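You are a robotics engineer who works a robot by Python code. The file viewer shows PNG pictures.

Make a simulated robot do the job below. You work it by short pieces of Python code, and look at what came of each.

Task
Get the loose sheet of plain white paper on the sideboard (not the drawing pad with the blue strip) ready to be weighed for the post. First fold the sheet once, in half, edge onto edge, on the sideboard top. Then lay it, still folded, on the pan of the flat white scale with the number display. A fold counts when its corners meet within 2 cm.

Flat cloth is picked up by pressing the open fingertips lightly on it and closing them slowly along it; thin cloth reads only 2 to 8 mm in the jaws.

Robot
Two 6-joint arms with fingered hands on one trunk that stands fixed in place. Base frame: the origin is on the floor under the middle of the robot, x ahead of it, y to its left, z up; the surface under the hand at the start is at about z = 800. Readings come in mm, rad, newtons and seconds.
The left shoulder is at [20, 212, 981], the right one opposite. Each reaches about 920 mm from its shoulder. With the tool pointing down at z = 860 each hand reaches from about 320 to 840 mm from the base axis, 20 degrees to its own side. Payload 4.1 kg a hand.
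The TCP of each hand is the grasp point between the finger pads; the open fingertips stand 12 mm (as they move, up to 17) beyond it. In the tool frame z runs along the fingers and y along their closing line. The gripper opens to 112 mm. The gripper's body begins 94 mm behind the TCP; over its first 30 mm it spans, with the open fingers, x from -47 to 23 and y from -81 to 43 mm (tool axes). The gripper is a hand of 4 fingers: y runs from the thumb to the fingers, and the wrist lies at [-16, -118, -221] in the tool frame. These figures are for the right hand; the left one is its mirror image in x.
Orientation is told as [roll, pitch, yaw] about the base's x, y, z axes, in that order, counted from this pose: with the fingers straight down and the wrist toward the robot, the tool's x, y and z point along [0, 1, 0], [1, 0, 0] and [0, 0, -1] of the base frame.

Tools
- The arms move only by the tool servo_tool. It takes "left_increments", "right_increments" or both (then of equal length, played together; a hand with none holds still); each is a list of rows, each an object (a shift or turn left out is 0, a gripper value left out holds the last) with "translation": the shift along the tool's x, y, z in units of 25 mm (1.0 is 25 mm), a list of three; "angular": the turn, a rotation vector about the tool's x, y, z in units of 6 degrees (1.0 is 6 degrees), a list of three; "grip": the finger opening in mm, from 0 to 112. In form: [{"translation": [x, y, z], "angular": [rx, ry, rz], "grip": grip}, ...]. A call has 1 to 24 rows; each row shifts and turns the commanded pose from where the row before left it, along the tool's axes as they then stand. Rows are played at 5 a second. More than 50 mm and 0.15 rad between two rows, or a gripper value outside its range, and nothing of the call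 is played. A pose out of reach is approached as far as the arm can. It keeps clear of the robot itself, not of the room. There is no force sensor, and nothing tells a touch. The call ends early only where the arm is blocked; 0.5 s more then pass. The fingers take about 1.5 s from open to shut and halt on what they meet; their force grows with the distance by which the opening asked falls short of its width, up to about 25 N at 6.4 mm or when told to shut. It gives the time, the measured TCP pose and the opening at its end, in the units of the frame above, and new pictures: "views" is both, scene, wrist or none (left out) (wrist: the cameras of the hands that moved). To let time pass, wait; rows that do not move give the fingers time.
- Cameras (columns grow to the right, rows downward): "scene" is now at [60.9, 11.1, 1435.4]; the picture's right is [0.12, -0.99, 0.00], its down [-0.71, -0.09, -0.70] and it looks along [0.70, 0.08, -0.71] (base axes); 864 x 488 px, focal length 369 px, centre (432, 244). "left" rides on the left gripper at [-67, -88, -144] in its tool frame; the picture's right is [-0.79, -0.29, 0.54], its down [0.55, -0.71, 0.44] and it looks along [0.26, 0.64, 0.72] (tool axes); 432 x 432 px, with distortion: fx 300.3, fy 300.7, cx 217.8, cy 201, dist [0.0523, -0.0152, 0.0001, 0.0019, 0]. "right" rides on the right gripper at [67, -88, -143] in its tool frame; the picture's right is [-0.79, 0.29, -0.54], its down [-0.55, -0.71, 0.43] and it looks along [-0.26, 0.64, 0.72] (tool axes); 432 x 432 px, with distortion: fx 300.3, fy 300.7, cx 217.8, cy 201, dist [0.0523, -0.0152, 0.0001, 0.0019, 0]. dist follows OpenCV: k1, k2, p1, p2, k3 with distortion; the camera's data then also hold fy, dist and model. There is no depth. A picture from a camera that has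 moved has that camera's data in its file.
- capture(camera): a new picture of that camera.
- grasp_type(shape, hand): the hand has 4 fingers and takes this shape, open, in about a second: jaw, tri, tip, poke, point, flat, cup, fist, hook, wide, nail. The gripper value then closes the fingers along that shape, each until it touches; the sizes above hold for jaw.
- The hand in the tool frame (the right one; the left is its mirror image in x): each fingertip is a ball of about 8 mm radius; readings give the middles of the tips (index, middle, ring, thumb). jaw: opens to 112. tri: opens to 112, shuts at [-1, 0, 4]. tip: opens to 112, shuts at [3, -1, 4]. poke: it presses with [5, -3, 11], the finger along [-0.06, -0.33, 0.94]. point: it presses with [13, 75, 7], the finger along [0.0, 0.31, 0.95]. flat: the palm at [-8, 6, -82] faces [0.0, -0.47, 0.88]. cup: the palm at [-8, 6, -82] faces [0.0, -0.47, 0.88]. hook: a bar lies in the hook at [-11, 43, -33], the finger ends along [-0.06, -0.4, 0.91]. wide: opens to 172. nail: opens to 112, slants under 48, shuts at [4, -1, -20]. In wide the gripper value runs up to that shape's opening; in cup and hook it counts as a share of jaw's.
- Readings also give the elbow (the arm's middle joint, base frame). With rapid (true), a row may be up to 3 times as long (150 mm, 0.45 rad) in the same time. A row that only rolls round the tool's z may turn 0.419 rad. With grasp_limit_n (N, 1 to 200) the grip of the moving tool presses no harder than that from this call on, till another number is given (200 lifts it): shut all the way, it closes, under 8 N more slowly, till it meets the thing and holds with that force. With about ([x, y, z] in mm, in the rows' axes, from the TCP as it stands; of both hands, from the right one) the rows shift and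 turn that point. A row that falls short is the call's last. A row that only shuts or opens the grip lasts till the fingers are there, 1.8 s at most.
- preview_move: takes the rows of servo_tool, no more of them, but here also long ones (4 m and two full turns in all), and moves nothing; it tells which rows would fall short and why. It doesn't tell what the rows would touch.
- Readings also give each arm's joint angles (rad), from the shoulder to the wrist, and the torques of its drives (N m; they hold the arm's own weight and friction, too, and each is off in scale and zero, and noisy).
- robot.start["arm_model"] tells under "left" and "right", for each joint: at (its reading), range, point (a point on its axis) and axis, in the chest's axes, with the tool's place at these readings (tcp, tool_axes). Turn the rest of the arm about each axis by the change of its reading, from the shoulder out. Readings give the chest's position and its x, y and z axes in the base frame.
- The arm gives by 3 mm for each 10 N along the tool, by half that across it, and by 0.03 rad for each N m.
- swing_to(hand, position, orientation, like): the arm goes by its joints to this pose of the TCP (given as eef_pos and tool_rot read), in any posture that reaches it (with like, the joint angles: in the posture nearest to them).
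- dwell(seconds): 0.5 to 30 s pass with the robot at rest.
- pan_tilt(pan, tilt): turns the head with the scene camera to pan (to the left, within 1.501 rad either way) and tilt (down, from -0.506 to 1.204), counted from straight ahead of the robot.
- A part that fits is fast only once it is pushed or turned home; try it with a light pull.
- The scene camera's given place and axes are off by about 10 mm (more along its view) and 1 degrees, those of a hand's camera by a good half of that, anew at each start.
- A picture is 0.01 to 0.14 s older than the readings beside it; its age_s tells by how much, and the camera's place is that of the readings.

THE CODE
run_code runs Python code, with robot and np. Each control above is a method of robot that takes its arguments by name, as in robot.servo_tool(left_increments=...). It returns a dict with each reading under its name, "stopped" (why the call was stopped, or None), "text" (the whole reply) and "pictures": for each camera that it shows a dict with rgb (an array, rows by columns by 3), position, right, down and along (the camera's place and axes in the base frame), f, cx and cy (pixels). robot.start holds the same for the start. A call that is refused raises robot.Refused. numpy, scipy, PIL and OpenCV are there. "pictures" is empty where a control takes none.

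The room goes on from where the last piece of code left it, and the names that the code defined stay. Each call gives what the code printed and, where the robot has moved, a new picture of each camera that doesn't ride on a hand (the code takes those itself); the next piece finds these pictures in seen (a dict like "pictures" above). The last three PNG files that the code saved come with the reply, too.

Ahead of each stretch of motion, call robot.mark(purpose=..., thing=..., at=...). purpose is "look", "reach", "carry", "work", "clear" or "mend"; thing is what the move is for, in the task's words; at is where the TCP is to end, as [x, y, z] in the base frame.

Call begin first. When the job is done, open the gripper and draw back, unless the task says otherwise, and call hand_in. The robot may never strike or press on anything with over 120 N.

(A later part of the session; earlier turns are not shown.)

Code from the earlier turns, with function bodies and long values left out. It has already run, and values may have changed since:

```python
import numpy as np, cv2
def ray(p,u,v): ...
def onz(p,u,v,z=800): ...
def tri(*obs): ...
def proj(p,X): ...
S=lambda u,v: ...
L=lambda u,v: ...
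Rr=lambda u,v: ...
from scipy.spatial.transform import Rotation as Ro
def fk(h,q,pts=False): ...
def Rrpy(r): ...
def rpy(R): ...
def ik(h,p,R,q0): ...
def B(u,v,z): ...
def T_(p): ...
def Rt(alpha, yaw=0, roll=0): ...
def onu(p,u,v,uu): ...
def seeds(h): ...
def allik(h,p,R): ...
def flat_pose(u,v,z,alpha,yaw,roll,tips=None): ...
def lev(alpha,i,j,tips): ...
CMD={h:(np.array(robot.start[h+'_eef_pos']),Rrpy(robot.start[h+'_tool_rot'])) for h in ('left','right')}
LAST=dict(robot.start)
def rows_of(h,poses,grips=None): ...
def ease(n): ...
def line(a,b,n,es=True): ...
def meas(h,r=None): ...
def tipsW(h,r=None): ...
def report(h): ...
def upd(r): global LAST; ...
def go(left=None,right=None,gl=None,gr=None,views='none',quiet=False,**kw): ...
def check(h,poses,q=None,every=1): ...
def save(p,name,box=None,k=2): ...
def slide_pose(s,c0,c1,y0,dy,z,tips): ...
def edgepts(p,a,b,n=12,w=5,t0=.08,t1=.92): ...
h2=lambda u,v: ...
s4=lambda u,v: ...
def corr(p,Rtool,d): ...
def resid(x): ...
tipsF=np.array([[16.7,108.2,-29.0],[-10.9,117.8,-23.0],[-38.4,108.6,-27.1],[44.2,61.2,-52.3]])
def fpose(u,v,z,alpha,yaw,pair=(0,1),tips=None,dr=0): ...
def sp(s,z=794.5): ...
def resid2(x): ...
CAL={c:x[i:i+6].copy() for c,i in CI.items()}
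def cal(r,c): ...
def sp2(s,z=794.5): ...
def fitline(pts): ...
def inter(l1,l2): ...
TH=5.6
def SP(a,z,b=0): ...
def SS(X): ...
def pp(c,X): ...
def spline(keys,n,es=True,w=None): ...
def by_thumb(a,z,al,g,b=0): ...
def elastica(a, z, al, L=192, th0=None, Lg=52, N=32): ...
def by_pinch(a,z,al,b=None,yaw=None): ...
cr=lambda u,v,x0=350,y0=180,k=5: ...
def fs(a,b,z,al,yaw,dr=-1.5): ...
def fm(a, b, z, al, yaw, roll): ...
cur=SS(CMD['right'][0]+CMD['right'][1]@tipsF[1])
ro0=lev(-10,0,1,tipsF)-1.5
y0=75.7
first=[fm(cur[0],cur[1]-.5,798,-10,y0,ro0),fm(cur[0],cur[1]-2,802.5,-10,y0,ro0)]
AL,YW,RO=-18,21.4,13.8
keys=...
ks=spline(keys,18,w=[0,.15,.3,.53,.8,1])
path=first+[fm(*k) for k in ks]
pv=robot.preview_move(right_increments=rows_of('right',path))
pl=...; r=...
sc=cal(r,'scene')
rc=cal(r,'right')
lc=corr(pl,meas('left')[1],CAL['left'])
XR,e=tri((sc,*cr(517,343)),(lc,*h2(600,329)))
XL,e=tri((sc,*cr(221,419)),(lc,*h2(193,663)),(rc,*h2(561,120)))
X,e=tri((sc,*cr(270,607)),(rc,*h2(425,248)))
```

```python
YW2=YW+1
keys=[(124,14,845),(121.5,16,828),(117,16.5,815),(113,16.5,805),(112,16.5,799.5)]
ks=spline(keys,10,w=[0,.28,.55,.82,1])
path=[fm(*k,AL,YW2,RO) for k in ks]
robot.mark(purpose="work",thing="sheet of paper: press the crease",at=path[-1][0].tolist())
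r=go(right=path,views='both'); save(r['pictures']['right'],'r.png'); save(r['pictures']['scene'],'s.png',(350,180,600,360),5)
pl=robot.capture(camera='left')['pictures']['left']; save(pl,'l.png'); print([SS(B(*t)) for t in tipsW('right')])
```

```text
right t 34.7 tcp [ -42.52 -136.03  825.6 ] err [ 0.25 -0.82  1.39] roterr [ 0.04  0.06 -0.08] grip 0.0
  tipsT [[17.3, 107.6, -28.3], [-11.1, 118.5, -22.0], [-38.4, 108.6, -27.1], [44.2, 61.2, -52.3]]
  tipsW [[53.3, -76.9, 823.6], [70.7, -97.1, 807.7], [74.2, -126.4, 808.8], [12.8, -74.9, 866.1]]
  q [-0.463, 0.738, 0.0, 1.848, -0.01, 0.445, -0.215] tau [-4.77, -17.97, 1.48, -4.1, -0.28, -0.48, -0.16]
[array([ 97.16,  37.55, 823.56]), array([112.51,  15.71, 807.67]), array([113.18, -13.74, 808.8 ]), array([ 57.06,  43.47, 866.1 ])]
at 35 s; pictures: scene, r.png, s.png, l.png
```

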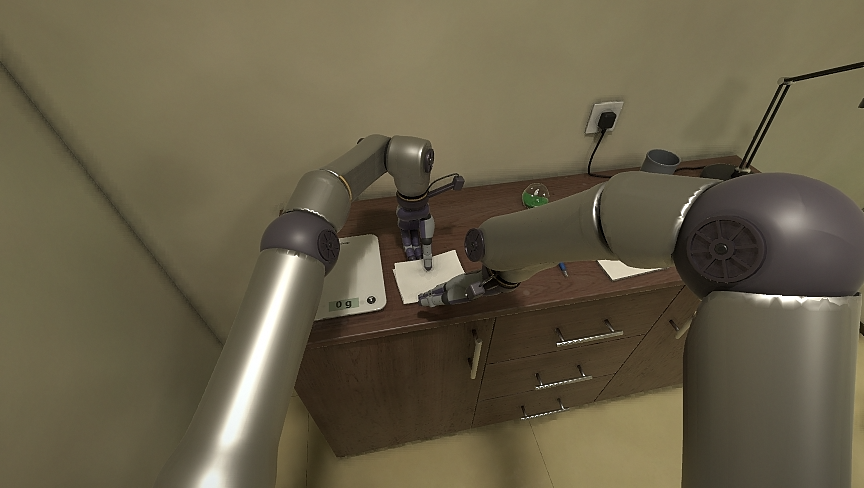

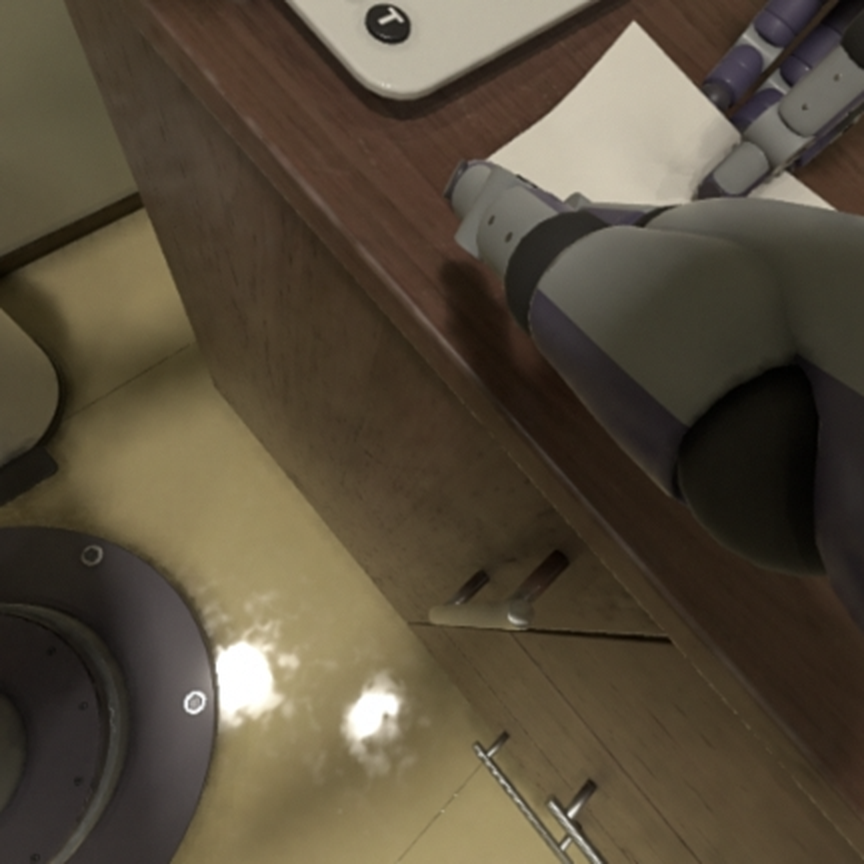

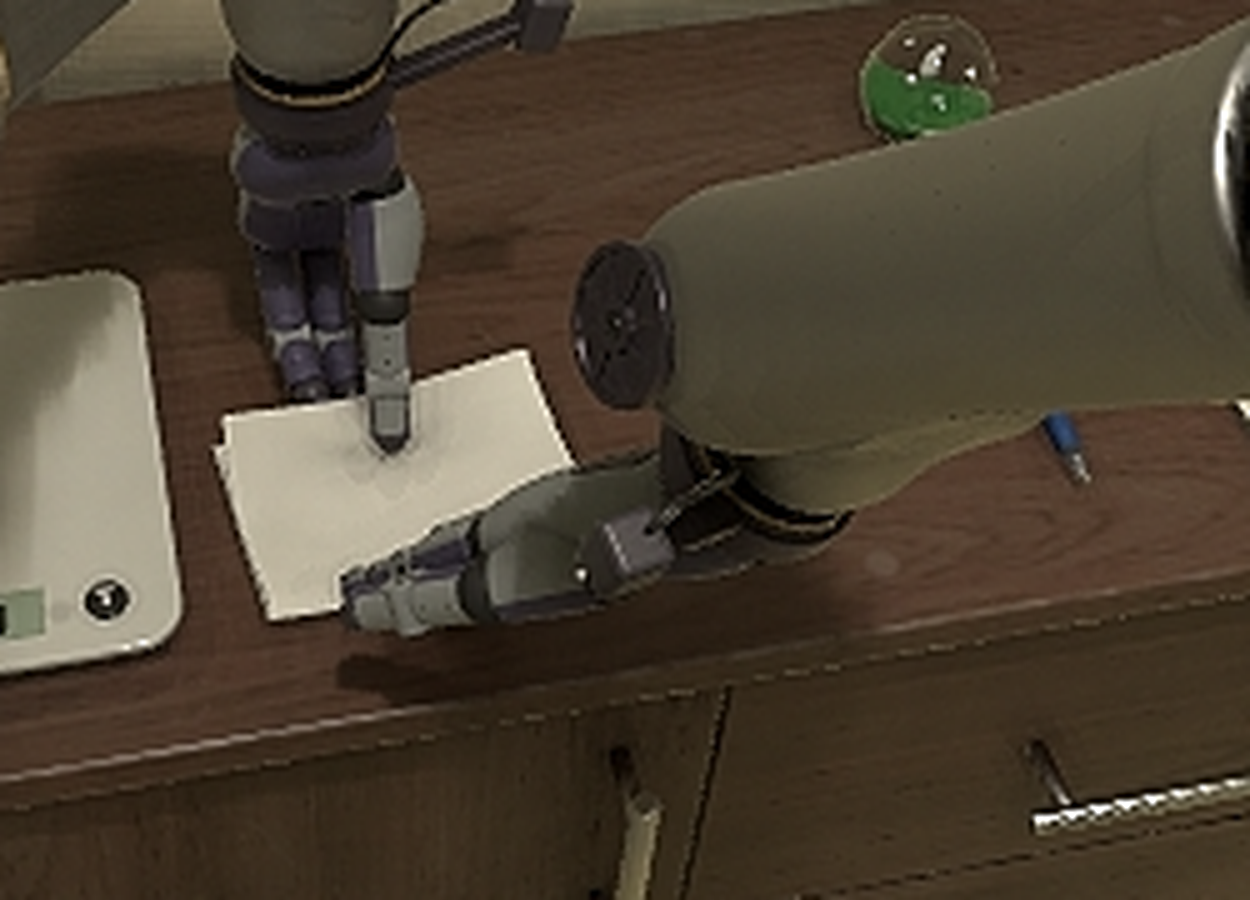

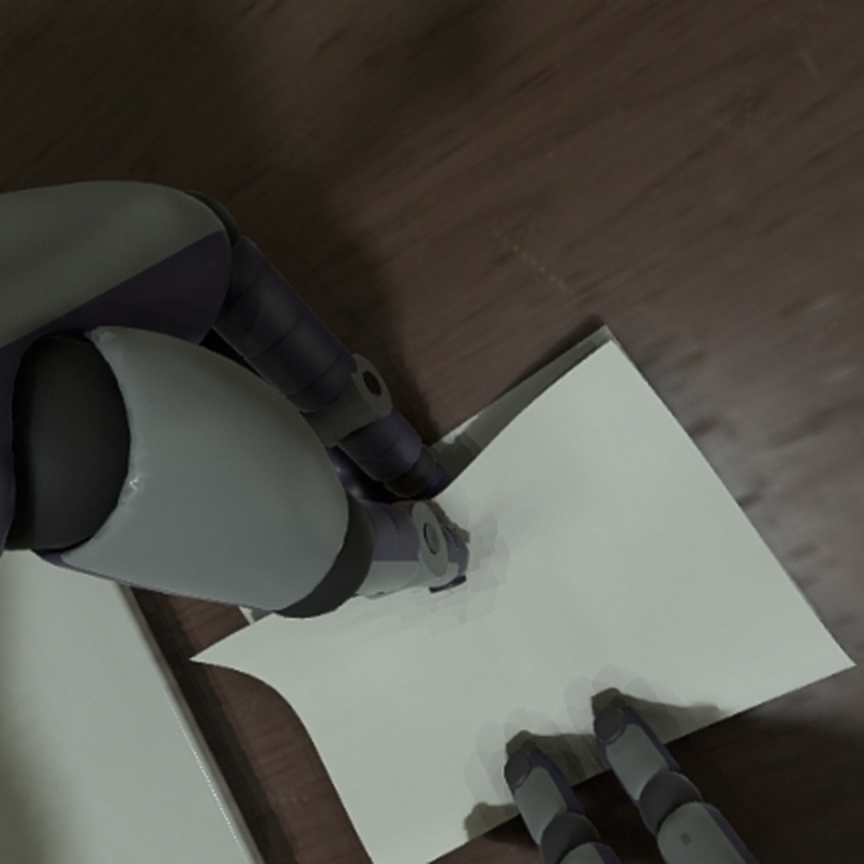

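```python
sc=cal(r,'scene'); rc=cal(r,'right'); lc=corr(pl,meas('left')[1],CAL['left'])
XR,e=tri((sc,*cr(528,349)),(lc,*h2(611,339))); print('flap R',SS(XR),e)
XL,e=tri((sc,*cr(222,415)),(lc,*h2(188,659)),(rc,*h2(634,20))); print('flap L',SS(XL),e, np.linalg.norm(XR-XL))
print('tail L',SS(onz(sc,*cr(214,448),800.5)),'tail R',SS(onz(lc,*h2(606,325),800.5)),'far edge',SS(onz(lc,*h2(430,443),800.5)))
for z in (802,805,808): print(z,'sil',[SS(onz(lc,*h2(*uv),z))[:2] for uv in [(856,664),(680,738),(595,777),(430,861)]],SS(onz(sc,*cr(269,621),z)))
for t in tipsW('right')[1:3]: print(pp(lc,B(*t)))
save(pl,'l.png',(180,280,432,432),5)
```

```text
flap R [207.81 -70.38 822.34] [0.8, 0.8]
flap L [197.1   72.9  832.89] [0.3, 0.6, 0.3] 144.06524487065397
tail L [207.19  76.43 800.5 ] tail R [211.81 -71.19 800.5 ] far edge [211.03 -10.34 800.5 ]
802 sil [array([105.57, -74.3 ]), array([105.5 , -25.48]), array([104.92,   1.87]), array([102.01,  63.44])] [107.67  74.2  802.  ]
805 sil [array([107.38, -74.15]), array([107.32, -26.19]), array([106.75,   0.68]), array([103.89,  61.18])] [105.55  74.54 805.  ]
808 sil [array([109.2, -74. ]), array([109.14, -26.89]), array([108.58,  -0.5 ]), array([105.77,  58.92])] [103.43  74.89 808.  ]
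[537.92 785.28]
[627.67 745.43]
at 35 s; pictures: l.png
```

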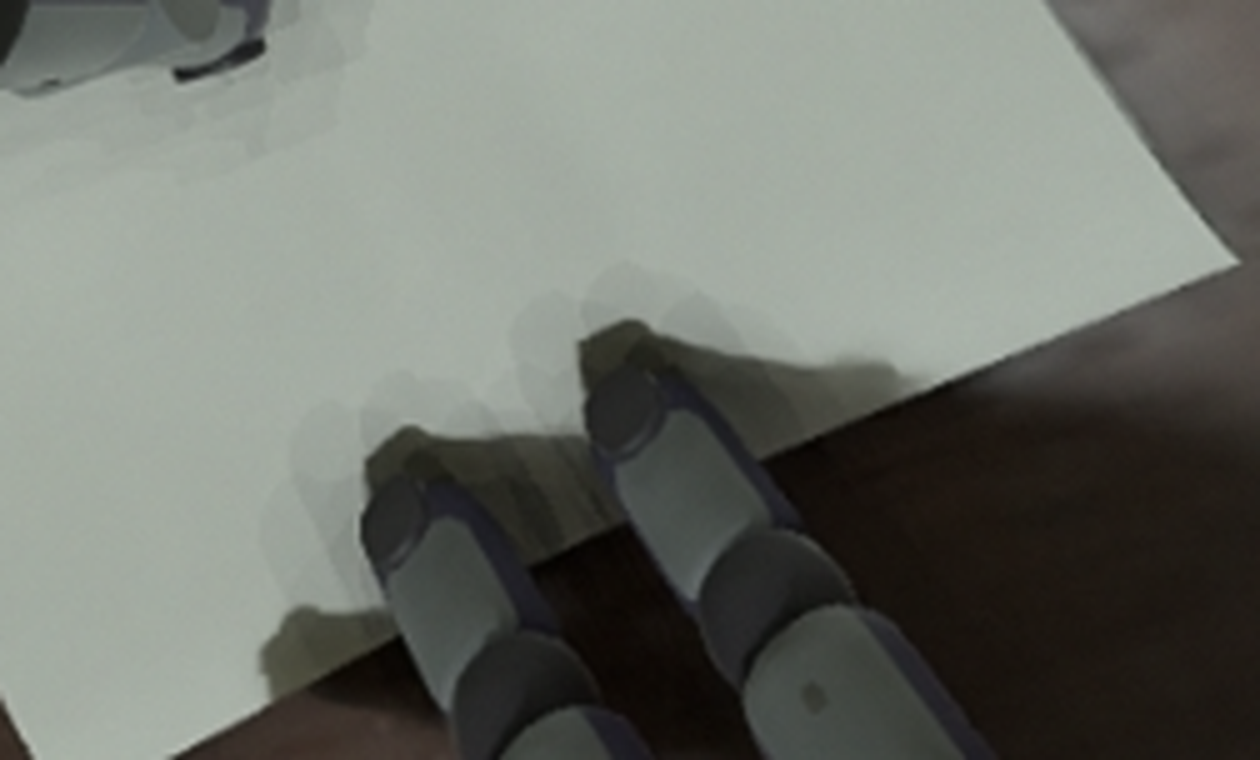

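```python
YW2=YW+0.5
path=[fm(a,16.5,z,AL,YW2,RO) for a,z in [(110,799.5),(108,799),(107.5,796),(107,792),(107,789),(107,789)]]
robot.mark(purpose="work",thing="sheet of paper: press the crease",at=path[-1][0].tolist())
r=go(right=path,views='scene'); save(r['pictures']['scene'],'s.png',(350,180,600,360),5)
pl=robot.capture(camera='left')['pictures']['left']; save(pl,'l.png'); print([SS(B(*t)) for t in tipsW('right')])
lc=corr(pl,meas('left')[1],CAL['left'])
```

```text
right t 36.4 tcp [ -45.65 -135.    818.2 ] err [ 2.42 -0.28  4.49] roterr [ 1.06 -1.84  0.26] grip 0.0
  tipsT [[17.3, 107.6, -28.3], [-10.9, 120.9, -24.7], [-39.2, 108.9, -28.7], [44.2, 61.2, -52.3]]
  tipsW [[50.3, -76.1, 820.1], [71.2, -95.4, 806.7], [72.8, -126.3, 807.0], [8.3, -74.3, 861.1]]
  q [-0.459, 0.73, 0.0, 1.904, 0.0, 0.36, -0.234] tau [-2.27, -12.45, 1.27, -1.63, -0.16, 0.31, 0.1]
[array([ 94.29,  38.59, 820.1 ]), array([113.15,  17.4 , 806.65]), array([111.72, -13.56, 807.02]), array([ 52.64,  44.5 , 861.13])]
at 36 s; pictures: scene, s.png, l.png
```

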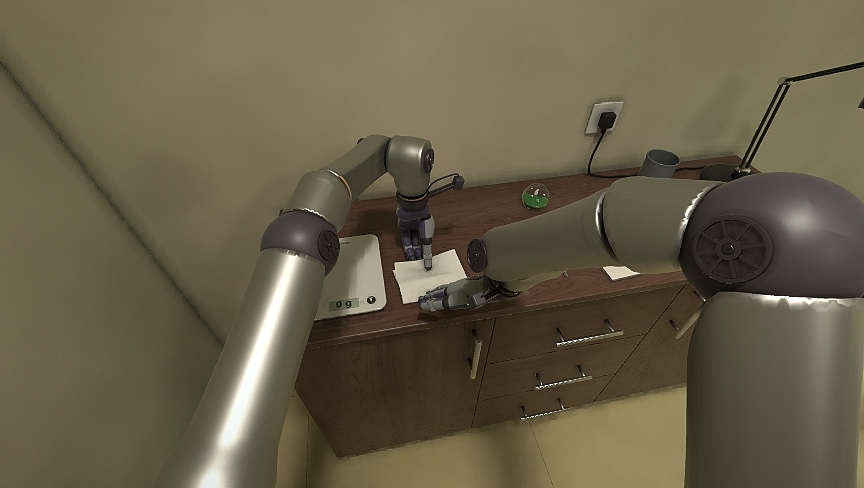

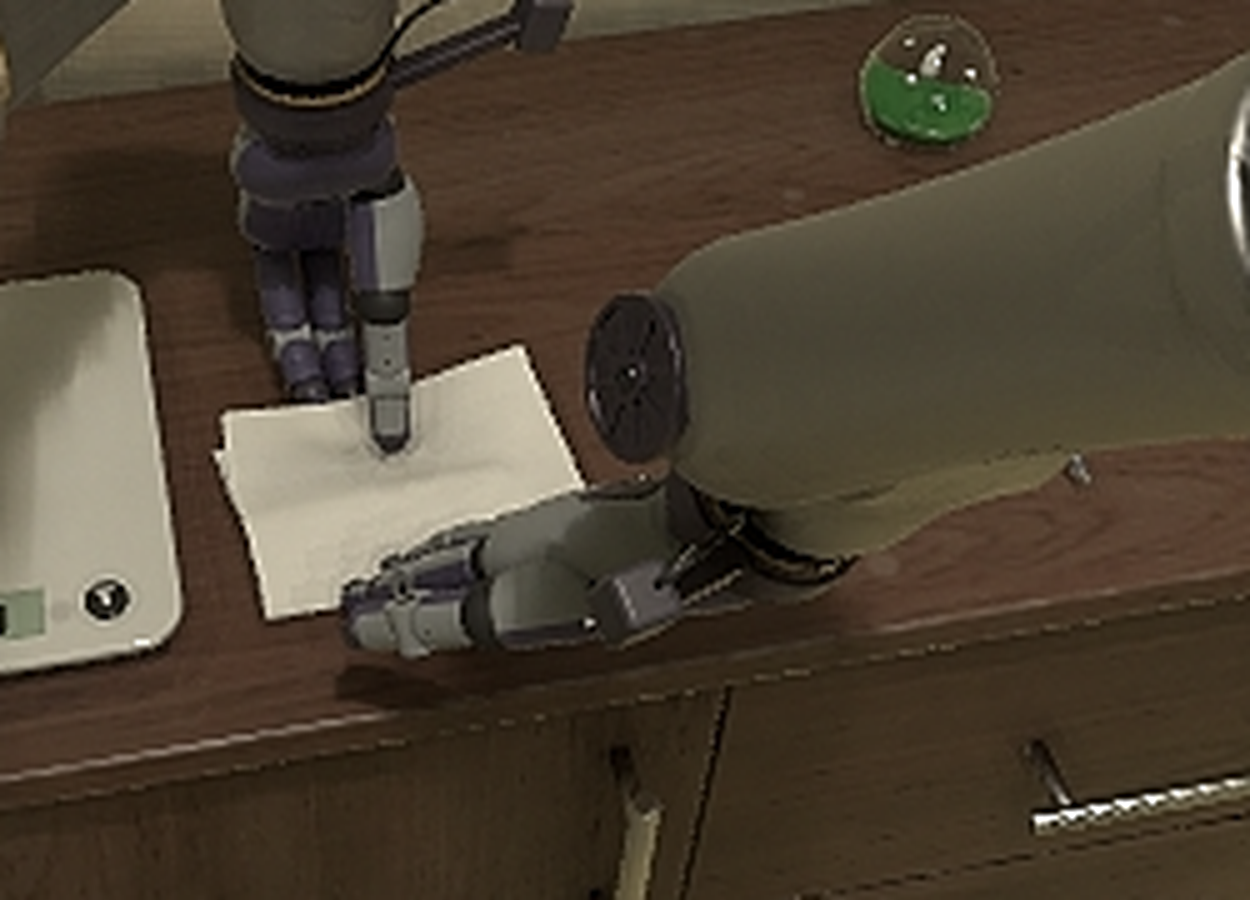

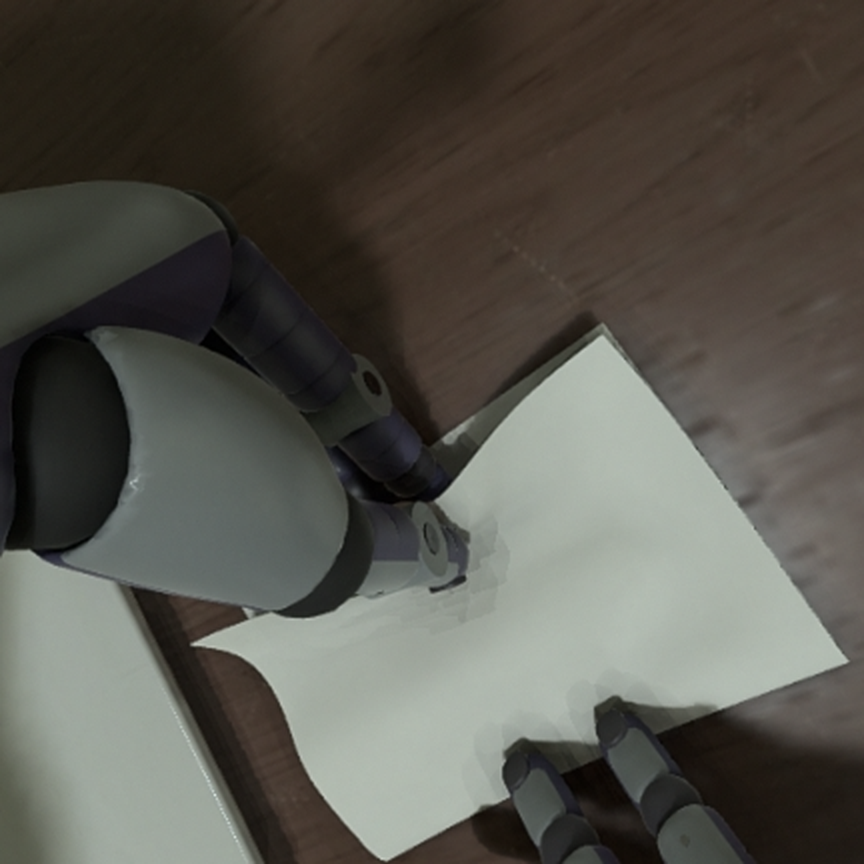

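```python
path=[fm(a,b,z,AL,YW2,RO) for a,b,z in [(106.5,16.5,794),(107,17,801),(107,24,811),(107,42,815),(107,57,813),(107,62,809)]]
robot.mark(purpose="work",thing="sheet of paper: press the crease",at=fm(102,62,790,AL,YW2,RO)[0].tolist())
r=go(right=path,views='scene'); save(r['pictures']['scene'],'s.png',(350,180,600,360),5)
pl=robot.capture(camera='left')['pictures']['left']; save(pl,'l.png'); print([SS(B(*t)) for t in tipsW('right')])
lc=corr(pl,meas('left')[1],CAL['left'])
```

```text
right t 38.1 tcp [-50.96 -89.67 835.9 ] err [ 1.56 -0.24  2.19] roterr [ 0.08 -0.06 -0.13] grip 0.0
  tipsT [[17.3, 107.6, -28.3], [-10.9, 119.0, -23.1], [-39.2, 107.9, -28.4], [44.2, 61.2, -52.3]]
  tipsW [[45.4, -31.5, 834.1], [63.4, -51.6, 819.1], [66.1, -82.3, 820.6], [4.9, -29.1, 876.5]]
  q [-0.569, 0.733, 0.0, 1.892, -0.047, 0.405, -0.066] tau [-5.11, -17.31, 1.26, -4.89, -0.3, -0.51, -0.19]
[array([ 93.76,  83.52, 834.08]), array([109.72,  61.74, 819.13]), array([109.37,  30.92, 820.58]), array([ 53.63,  89.84, 876.53])]
at 38 s; pictures: scene, s.png, l.png
```

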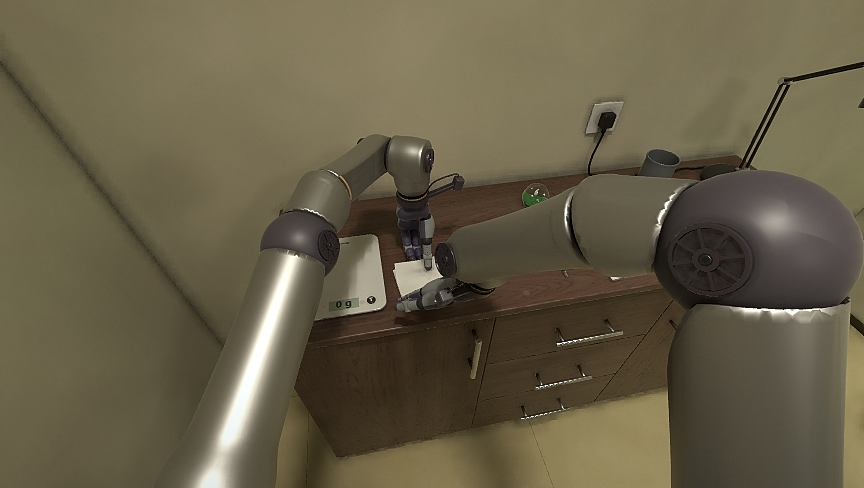

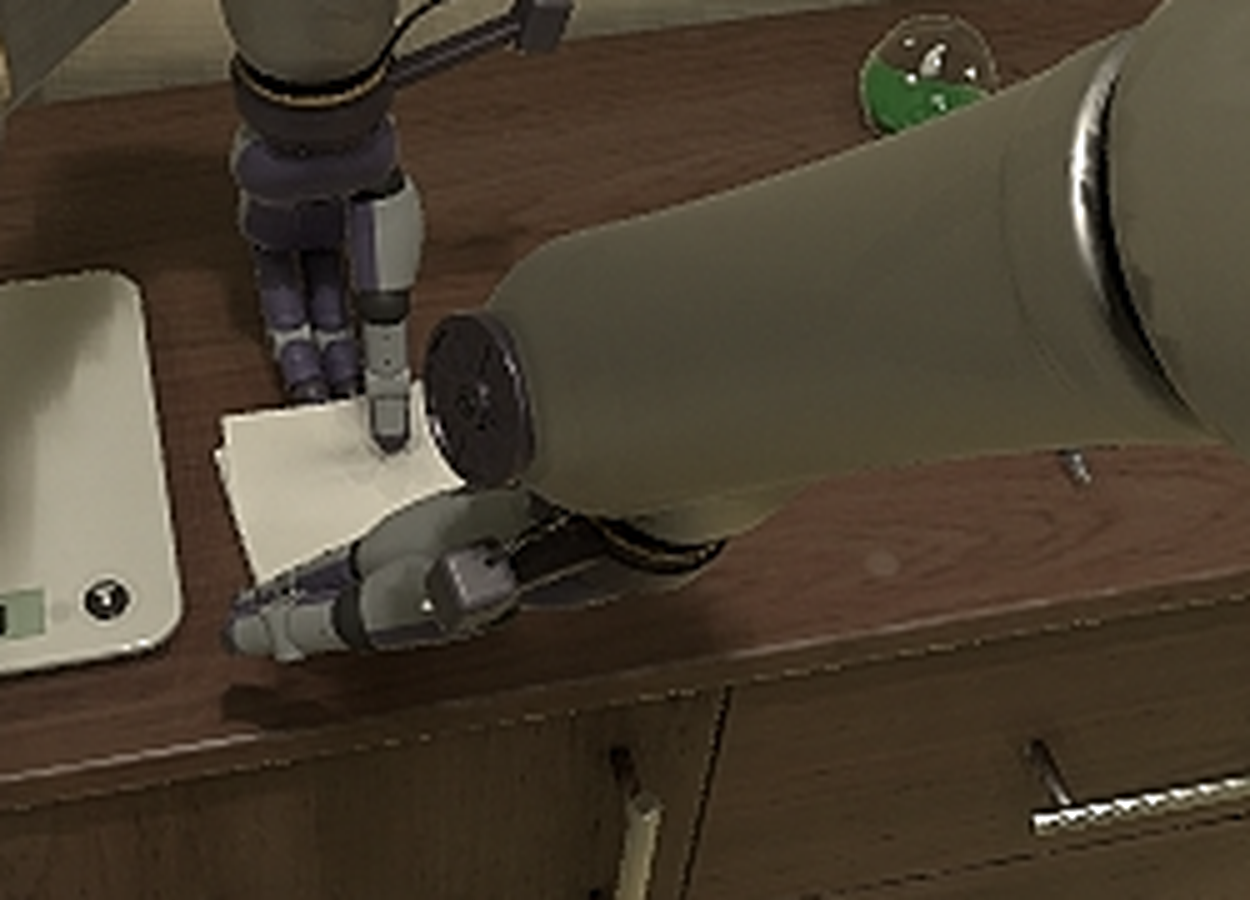

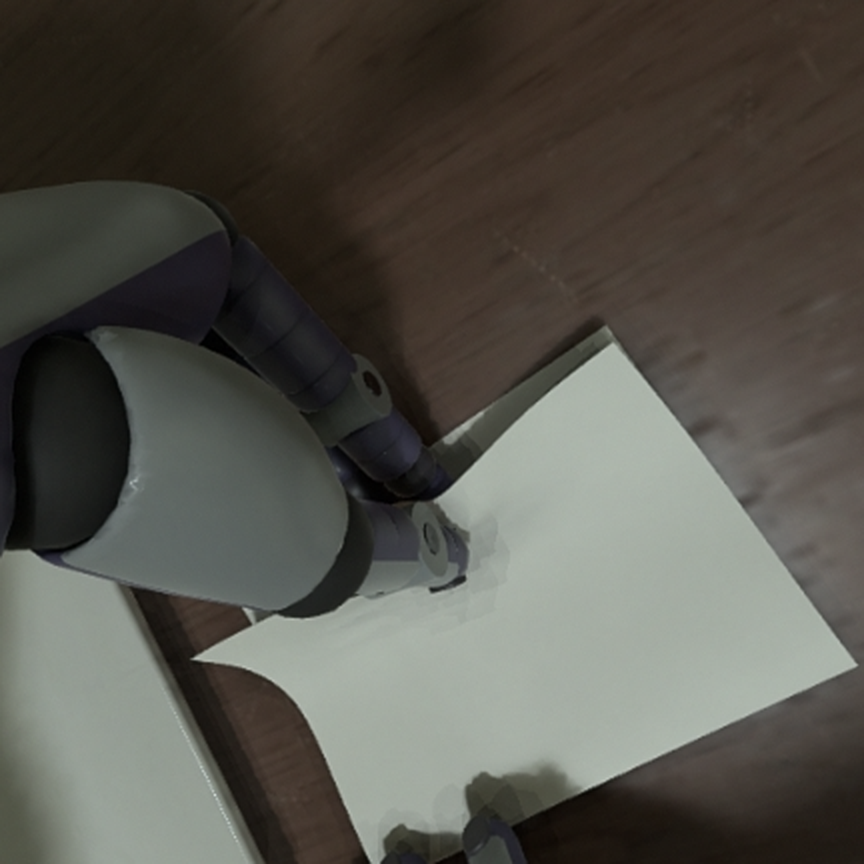

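```python
path=[fm(a,62,z,AL,YW2,RO) for a,z in [(105.5,804),(104.5,799.5),(102,795),(99.5,791),(98.5,789),(98.5,789)]]
robot.mark(purpose="work",thing="sheet of paper: press the crease",at=path[-1][0].tolist())
r=go(right=path,views='none'); pl=robot.capture(camera='left')['pictures']['left']; save(pl,'l1.png'); print([SS(B(*t)) for t in tipsW('right')])
path=[fm(a,b,z,AL,YW2-1,RO) for a,b,z in [(101.5,62,794),(104,61,802),(105,50,812),(106,26,816),(107,0,817),(108,-22,815),(108,-33,810),(108,-35,804),(107.5,-35,799.5),(105,-35,795),(102.5,-35,791),(101.5,-35,789),(101.5,-35,789)]]
robot.mark(purpose="work",thing="sheet of paper: press the crease",at=path[-1][0].tolist())
r=go(right=path,views='scene'); save(r['pictures']['scene'],'s.png',(350,180,600,360),5)
pl=robot.capture(camera='left')['pictures']['left']; save(pl,'l.png'); print([SS(B(*t)) for t in tipsW('right')])
```

```text
right t 39.3 tcp [-58.61 -91.48 818.3 ] err [ 2.37 -1.21  4.59] roterr [ 0.89 -1.6   0.02] grip 0.0
  tipsT [[17.3, 107.6, -28.3], [-11.1, 119.4, -25.1], [-38.7, 110.6, -29.4], [44.2, 61.2, -52.3]]
  tipsW [[37.6, -33.0, 819.6], [57.2, -53.2, 806.9], [61.3, -82.2, 806.8], [-4.2, -31.0, 860.9]]
  q [-0.56, 0.74, 0.0, 1.963, -0.056, 0.297, -0.073] tau [-3.11, -13.34, 0.78, -1.89, -0.24, 0.31, 0.01]
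[array([ 85.86,  82.74, 819.65]), array([103.4 ,  60.71, 806.86]), array([104.62,  31.45, 806.84]), array([ 44.45,  88.86, 860.88])]
right t 42.4 tcp [ -45.22 -185.88  817.  ] err [ 3.95 -1.35  3.29] roterr [ 1.15 -1.98  0.57] grip 0.0
  tipsT [[17.3, 107.6, -28.3], [-11.1, 120.1, -24.6], [-38.3, 109.1, -29.3], [44.2, 61.2, -52.3]]
  tipsW [[51.4, -128.2, 819.2], [71.4, -148.2, 805.9], [73.4, -177.8, 806.9], [9.3, -125.9, 860.2]]
  q [-0.351, 0.7, 0.0, 1.881, 0.037, 0.408, -0.361] tau [-2.94, -13.0, 1.24, -1.61, -0.19, 0.47, 0.05]
[array([ 90.33, -13.31, 819.23]), array([108.27, -35.15, 805.89]), array([107.29, -64.83, 806.87]), array([ 48.64,  -6.95, 860.15])]
at 42 s; pictures: scene, l1.png, s.png, l.png
```

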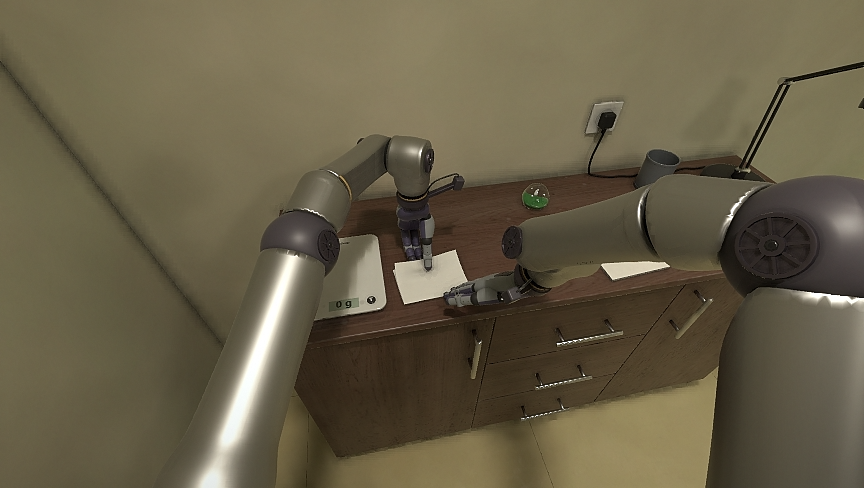

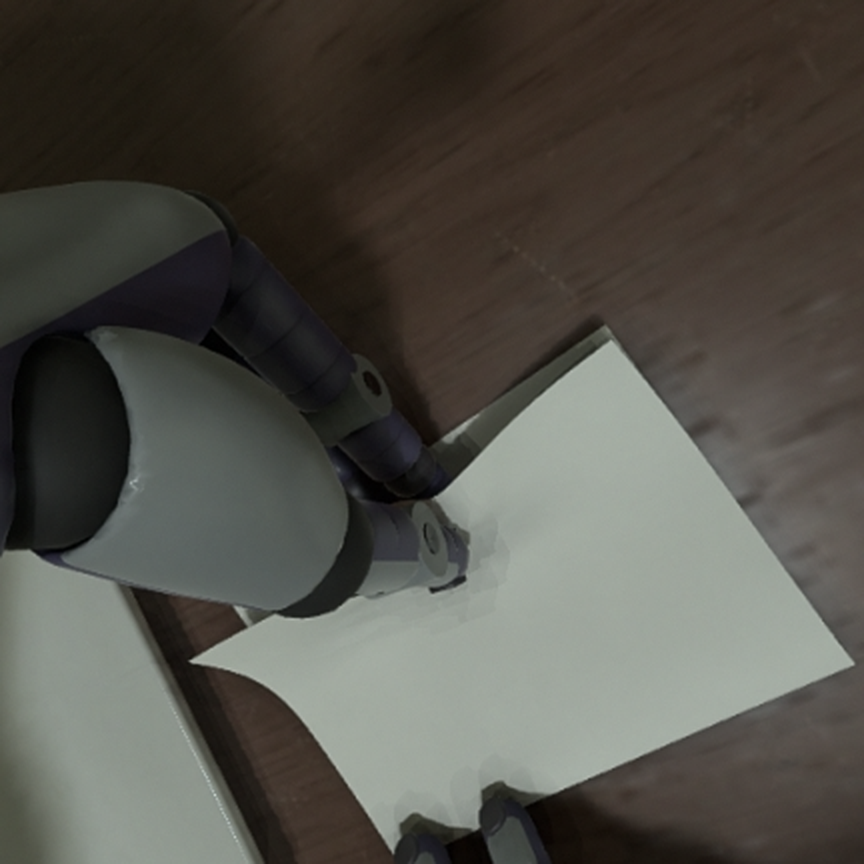

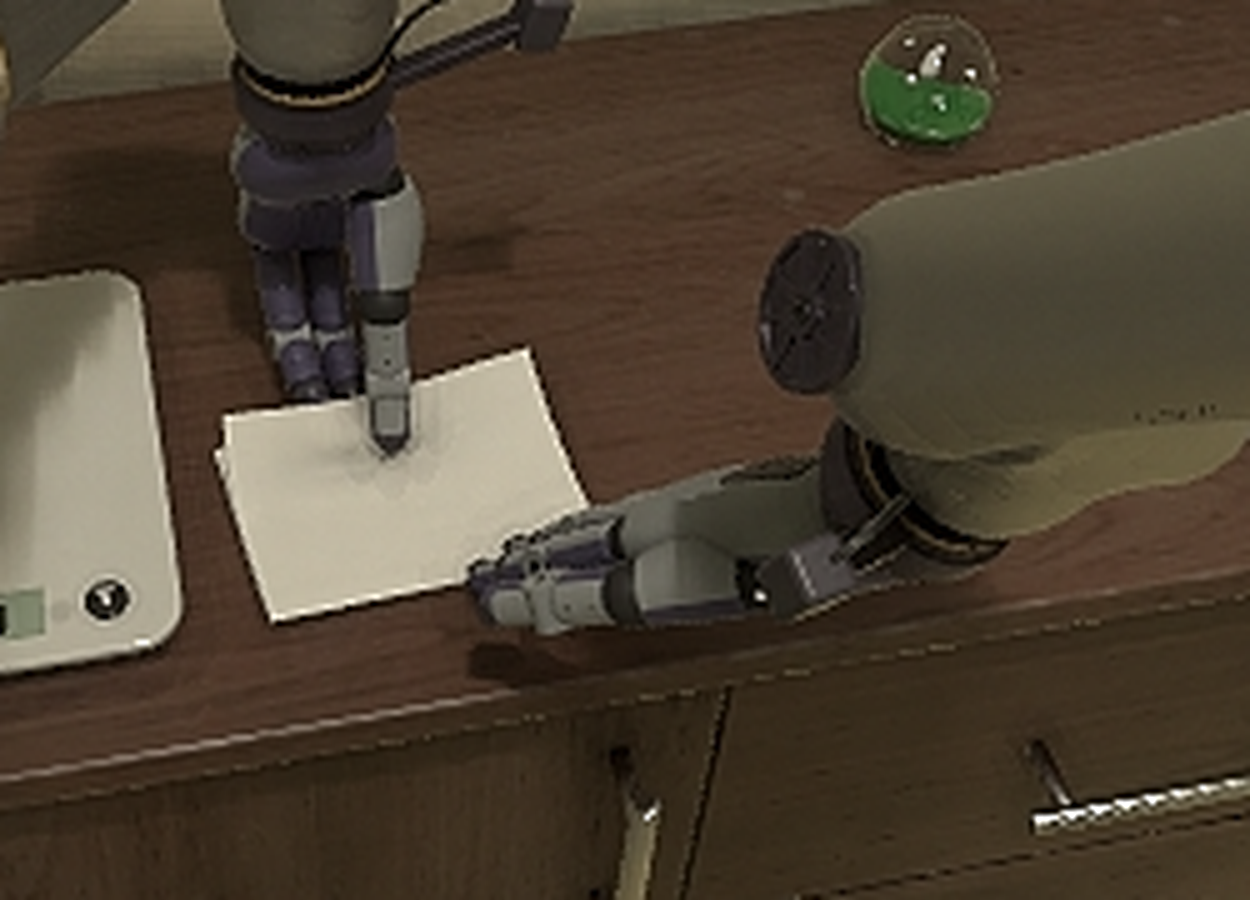

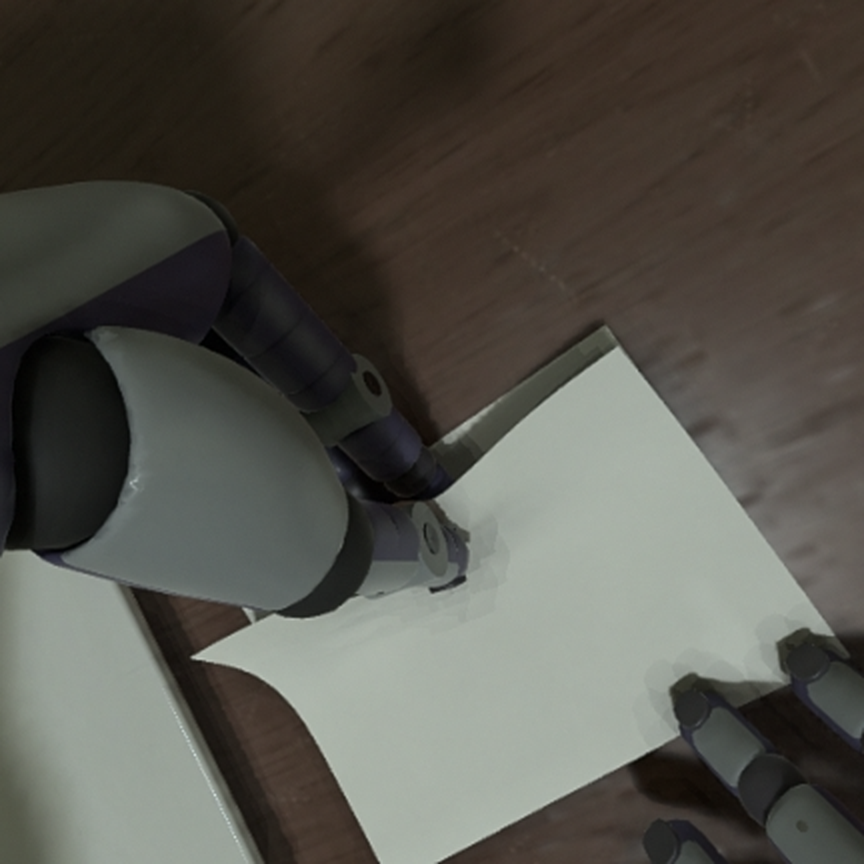

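```python
def by_finger(a,z,al,g,b=0.5):
    R=Rt(al,TH+.7); return SP(a,z,b)-R@np.array([0,g/2+6,4.]),R
cur=SS(CMD['left'][0]+CMD['left'][1]@np.array([0,6,4.])); print(cur)
ks=[(cur[0],808,-38,0),(cur[0],811,-38,0),(cur[0]+2,813,-37,10),(202,814,-35,20),(212,814,-32,26),(222,815,-29,30),(230,818,-27,34),(235,828,-25,38),(236,842,-23,42),(234,858,-21,46),(230,870,-19,50),(227,877,-18,54)]
pL=[by_finger(*k) for k in ks]; gl=[k[3] for k in ks]
check('left',pL,every=2)
kr=[(101.5,-35,789)]*7+[(104,-35,794),(107,-35,802),(109,-35,814),(114,-35,826),(120,-35,833)]
pR=[fm(a,b,z,AL,YW2-1,RO) for a,b,z in kr]
pv=robot.preview_move(left_increments=rows_of('left',pL,gl),right_increments=rows_of('right',pR)); print(pv['text'])
if 'every row' in pv['text']:
    robot.mark(purpose="clear",thing="folded sheet of paper",at=pL[-1][0].tolist())
    r=go(left=pL,gl=gl,right=pR,views='both'); save(r['pictures']['left'],'l.png'); save(r['pictures']['right'],'r.png'); save(r['pictures']['scene'],'s.png',(350,180,600,360),5)
```

```text
[193.52   0.57 805.19]
0 [ 151. -105.  815.] [-0.08  1.19  0.    0.65  2.79 -1.36 -2.55] 0.0
2 [ 148. -105.  823.] [-0.09  1.15  0.    0.7   2.78 -1.34 -2.53] 0.0
4 [ 157. -104.  827.] [-0.11  1.1   0.    0.78  2.73 -1.24 -2.49] 0.0
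6 [ 171. -103.  832.] [-0.12  1.07  0.    0.83  2.67 -1.17 -2.45] 0.0
8 [ 172. -103.  856.] [-0.15  1.01  0.    0.89  2.61 -1.13 -2.4 ] 0.0
10 [ 161. -104.  884.] [-0.19  0.92  0.    1.    2.55 -1.08 -2.32] 0.0
11 [ 156. -104.  891.] [-0.21  0.89  0.    1.04  2.53 -1.07 -2.3 ] 0.0
every row is in reach
left fingertips at the last pose, as now bent (base frame): [[624.0, 89.0, 884.0], [616.0, 104.0, 885.0], [609.0, 120.0, 890.0], [611.0, 91.0, 888.0]]
right fingertips at the last pose, as now bent (base frame): [[543.0, 45.0, 857.0], [567.0, 32.0, 843.0], [578.0, 4.0, 843.0], [503.0, 35.0, 898.0]]
left t 45.3 tcp [ 157.85 -105.17  891.5 ] err [ 1.7  -0.76  0.5 ] roterr [-0.   -0.26  0.06] grip 52.8
  tipsT [[-8.9, 35.3, 4.0], [11.0, 34.7, 3.7], [31.3, 35.2, 1.2], [1.0, -35.7, 2.4]]
  tipsW [[191.0, -110.5, 876.9], [188.4, -90.7, 877.4], [187.3, -70.4, 879.6], [123.2, -108.0, 900.1]]
  q [-0.208, 0.892, 0.0, 1.04, 2.531, -1.065, -2.295] tau [-7.44, -18.42, 0.04, -6.0, 0.5, 0.4, 0.06]
right t 45.3 tcp [ -30.62 -184.05  858.2 ] err [ 0.14 -1.33  0.49] roterr [ 0.12 -0.19  0.31] grip 0.0
  tipsT [[17.3, 107.6, -28.3], [-10.6, 118.5, -22.8], [-39.4, 108.6, -28.0], [44.2, 61.2, -52.3]]
  tipsW [[66.3, -126.8, 856.6], [83.5, -147.0, 841.6], [87.0, -177.7, 842.5], [25.7, -124.0, 899.0]]
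  q [-0.386, 0.675, 0.0, 1.756, 0.002, 0.588, -0.281] tau [-4.18, -17.82, 1.49, -4.95, -0.14, -0.38, -0.11]
at 45 s; pictures: scene, l.png, r.png, s.png
```

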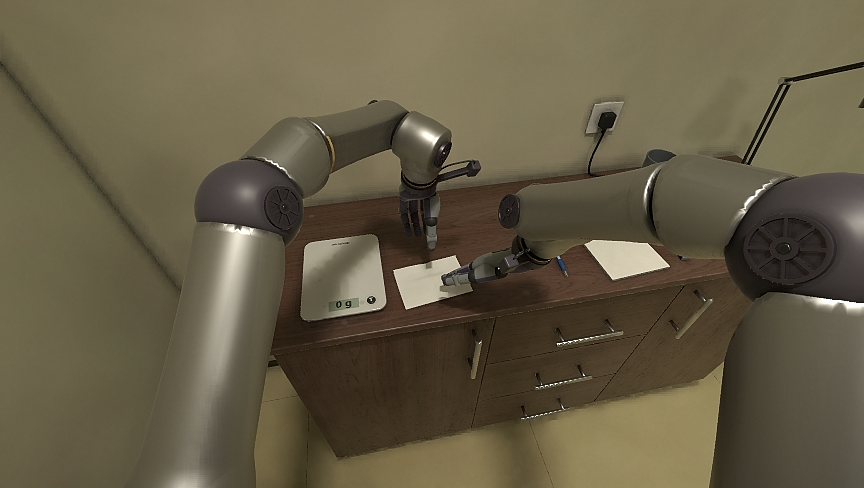

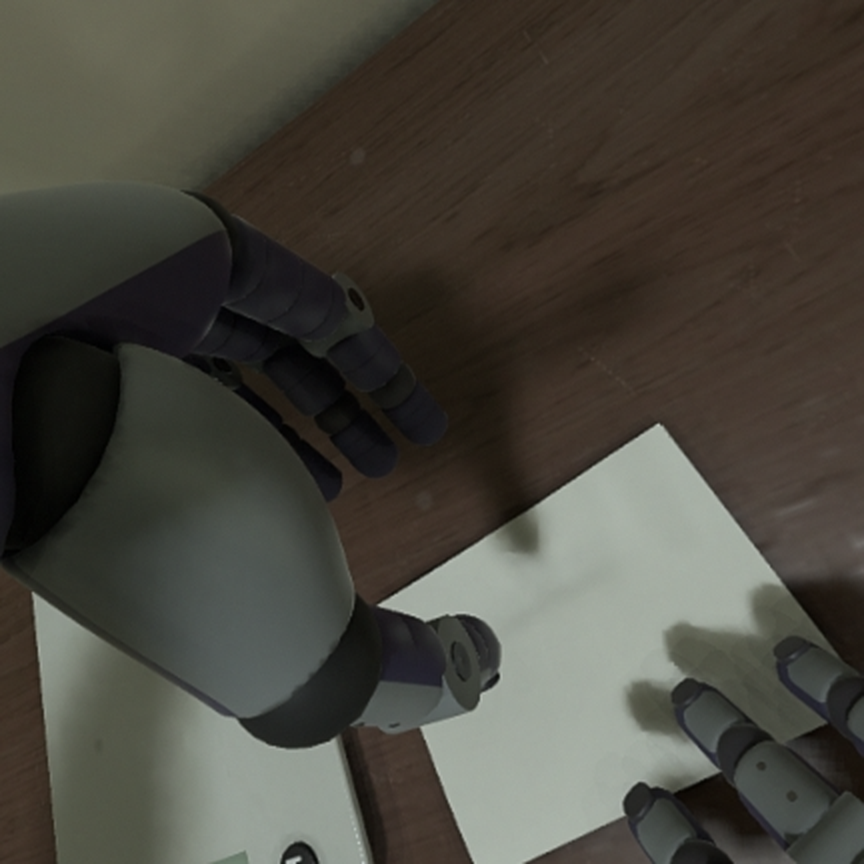

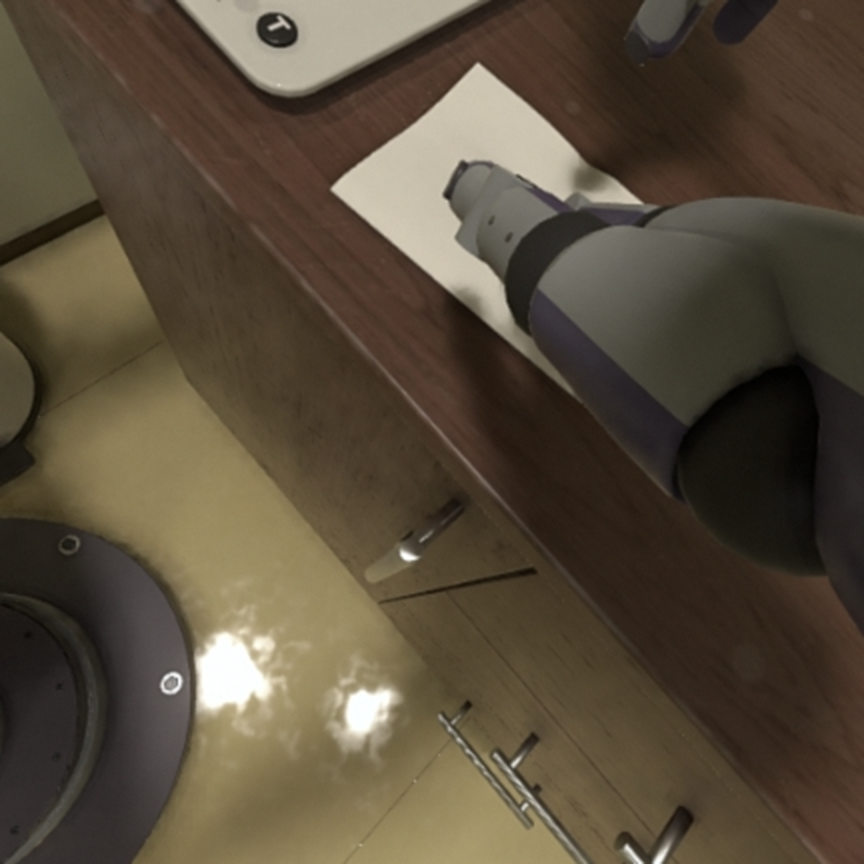

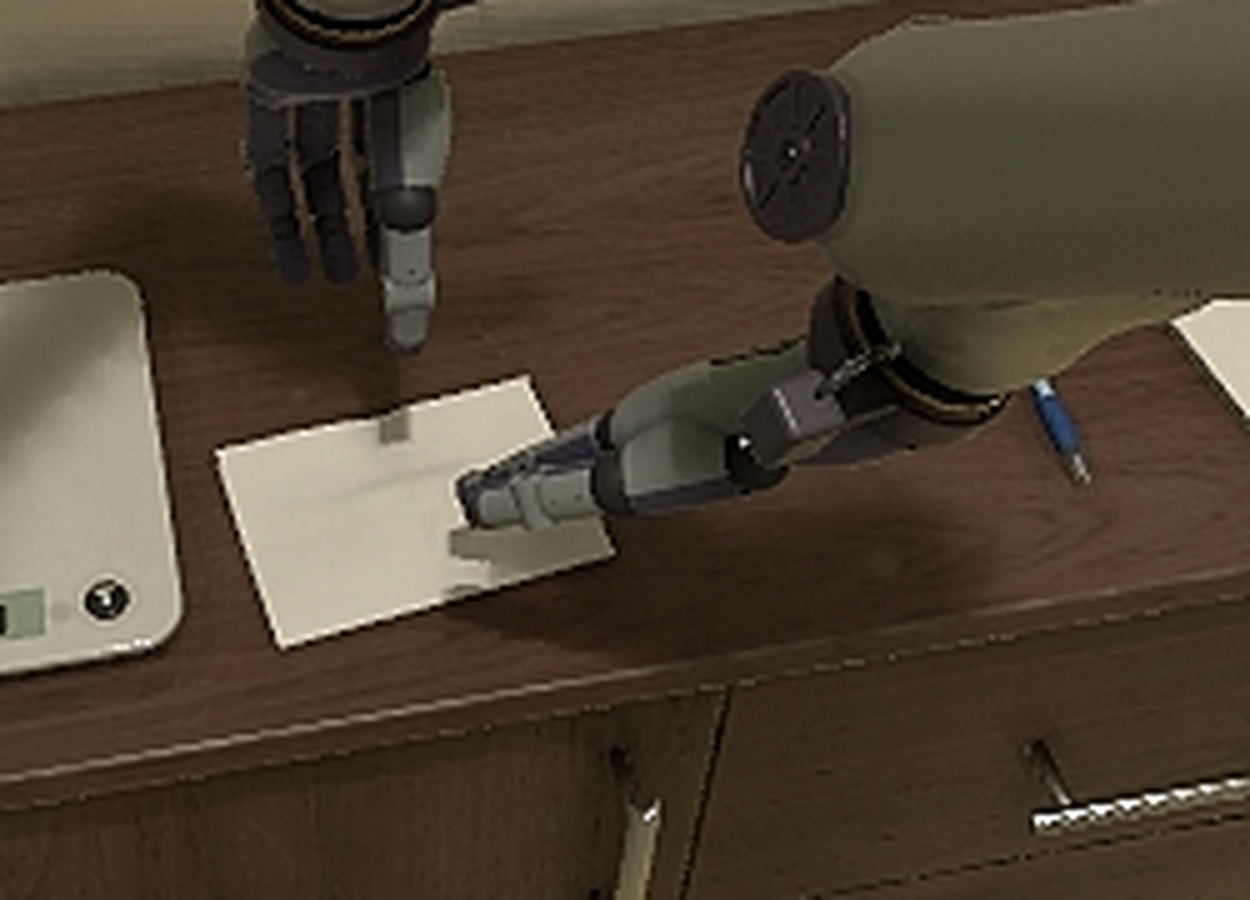

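```python
sc=cal(r,'scene'); rc=cal(r,'right'); lc=cal(r,'left')
XR,e=tri((sc,*cr(528,375)),(lc,*h2(659,424))); print('flap R',SS(XR),e)
XL,e=tri((sc,*cr(215,452)),(rc,*h2(479,63))); print('flap L',SS(XL),e, np.linalg.norm(XR-XL))
CL,e=tri((sc,*cr(283,650)),(rc,*h2(331,188))); print('crease L',SS(CL),e,SS(onz(sc,*cr(283,650),801)))
CR=onz(sc,*cr(616,552),801); print('crease R',SS(CR),T_(CR),T_(onz(sc,*cr(283,650),801)))
print('tail R guess',SS(onz(lc,*h2(662,423),800.5)))
save(r['pictures']['left'],'l.png',(290,180,370,260),12); save(r['pictures']['right'],'r.png',(155,15,275,115),10)
```

```text
flap R [204.03 -70.45 808.87] [0.2, 0.2]
flap L [199.06  77.12 807.9 ] [0.5, 0.5] 147.6559683208085
crease L [ 92.68  72.05 802.68] [0.8, 0.8] [ 92.9   71.82 801.  ]
crease R [102.65 -76.33 801.  ] [  69.85 -189.7   801.  ] [ 45.69 -43.21 801.  ]
tail R guess [205.53 -71.48 800.5 ]
at 45 s; pictures: l.png, r.png
```

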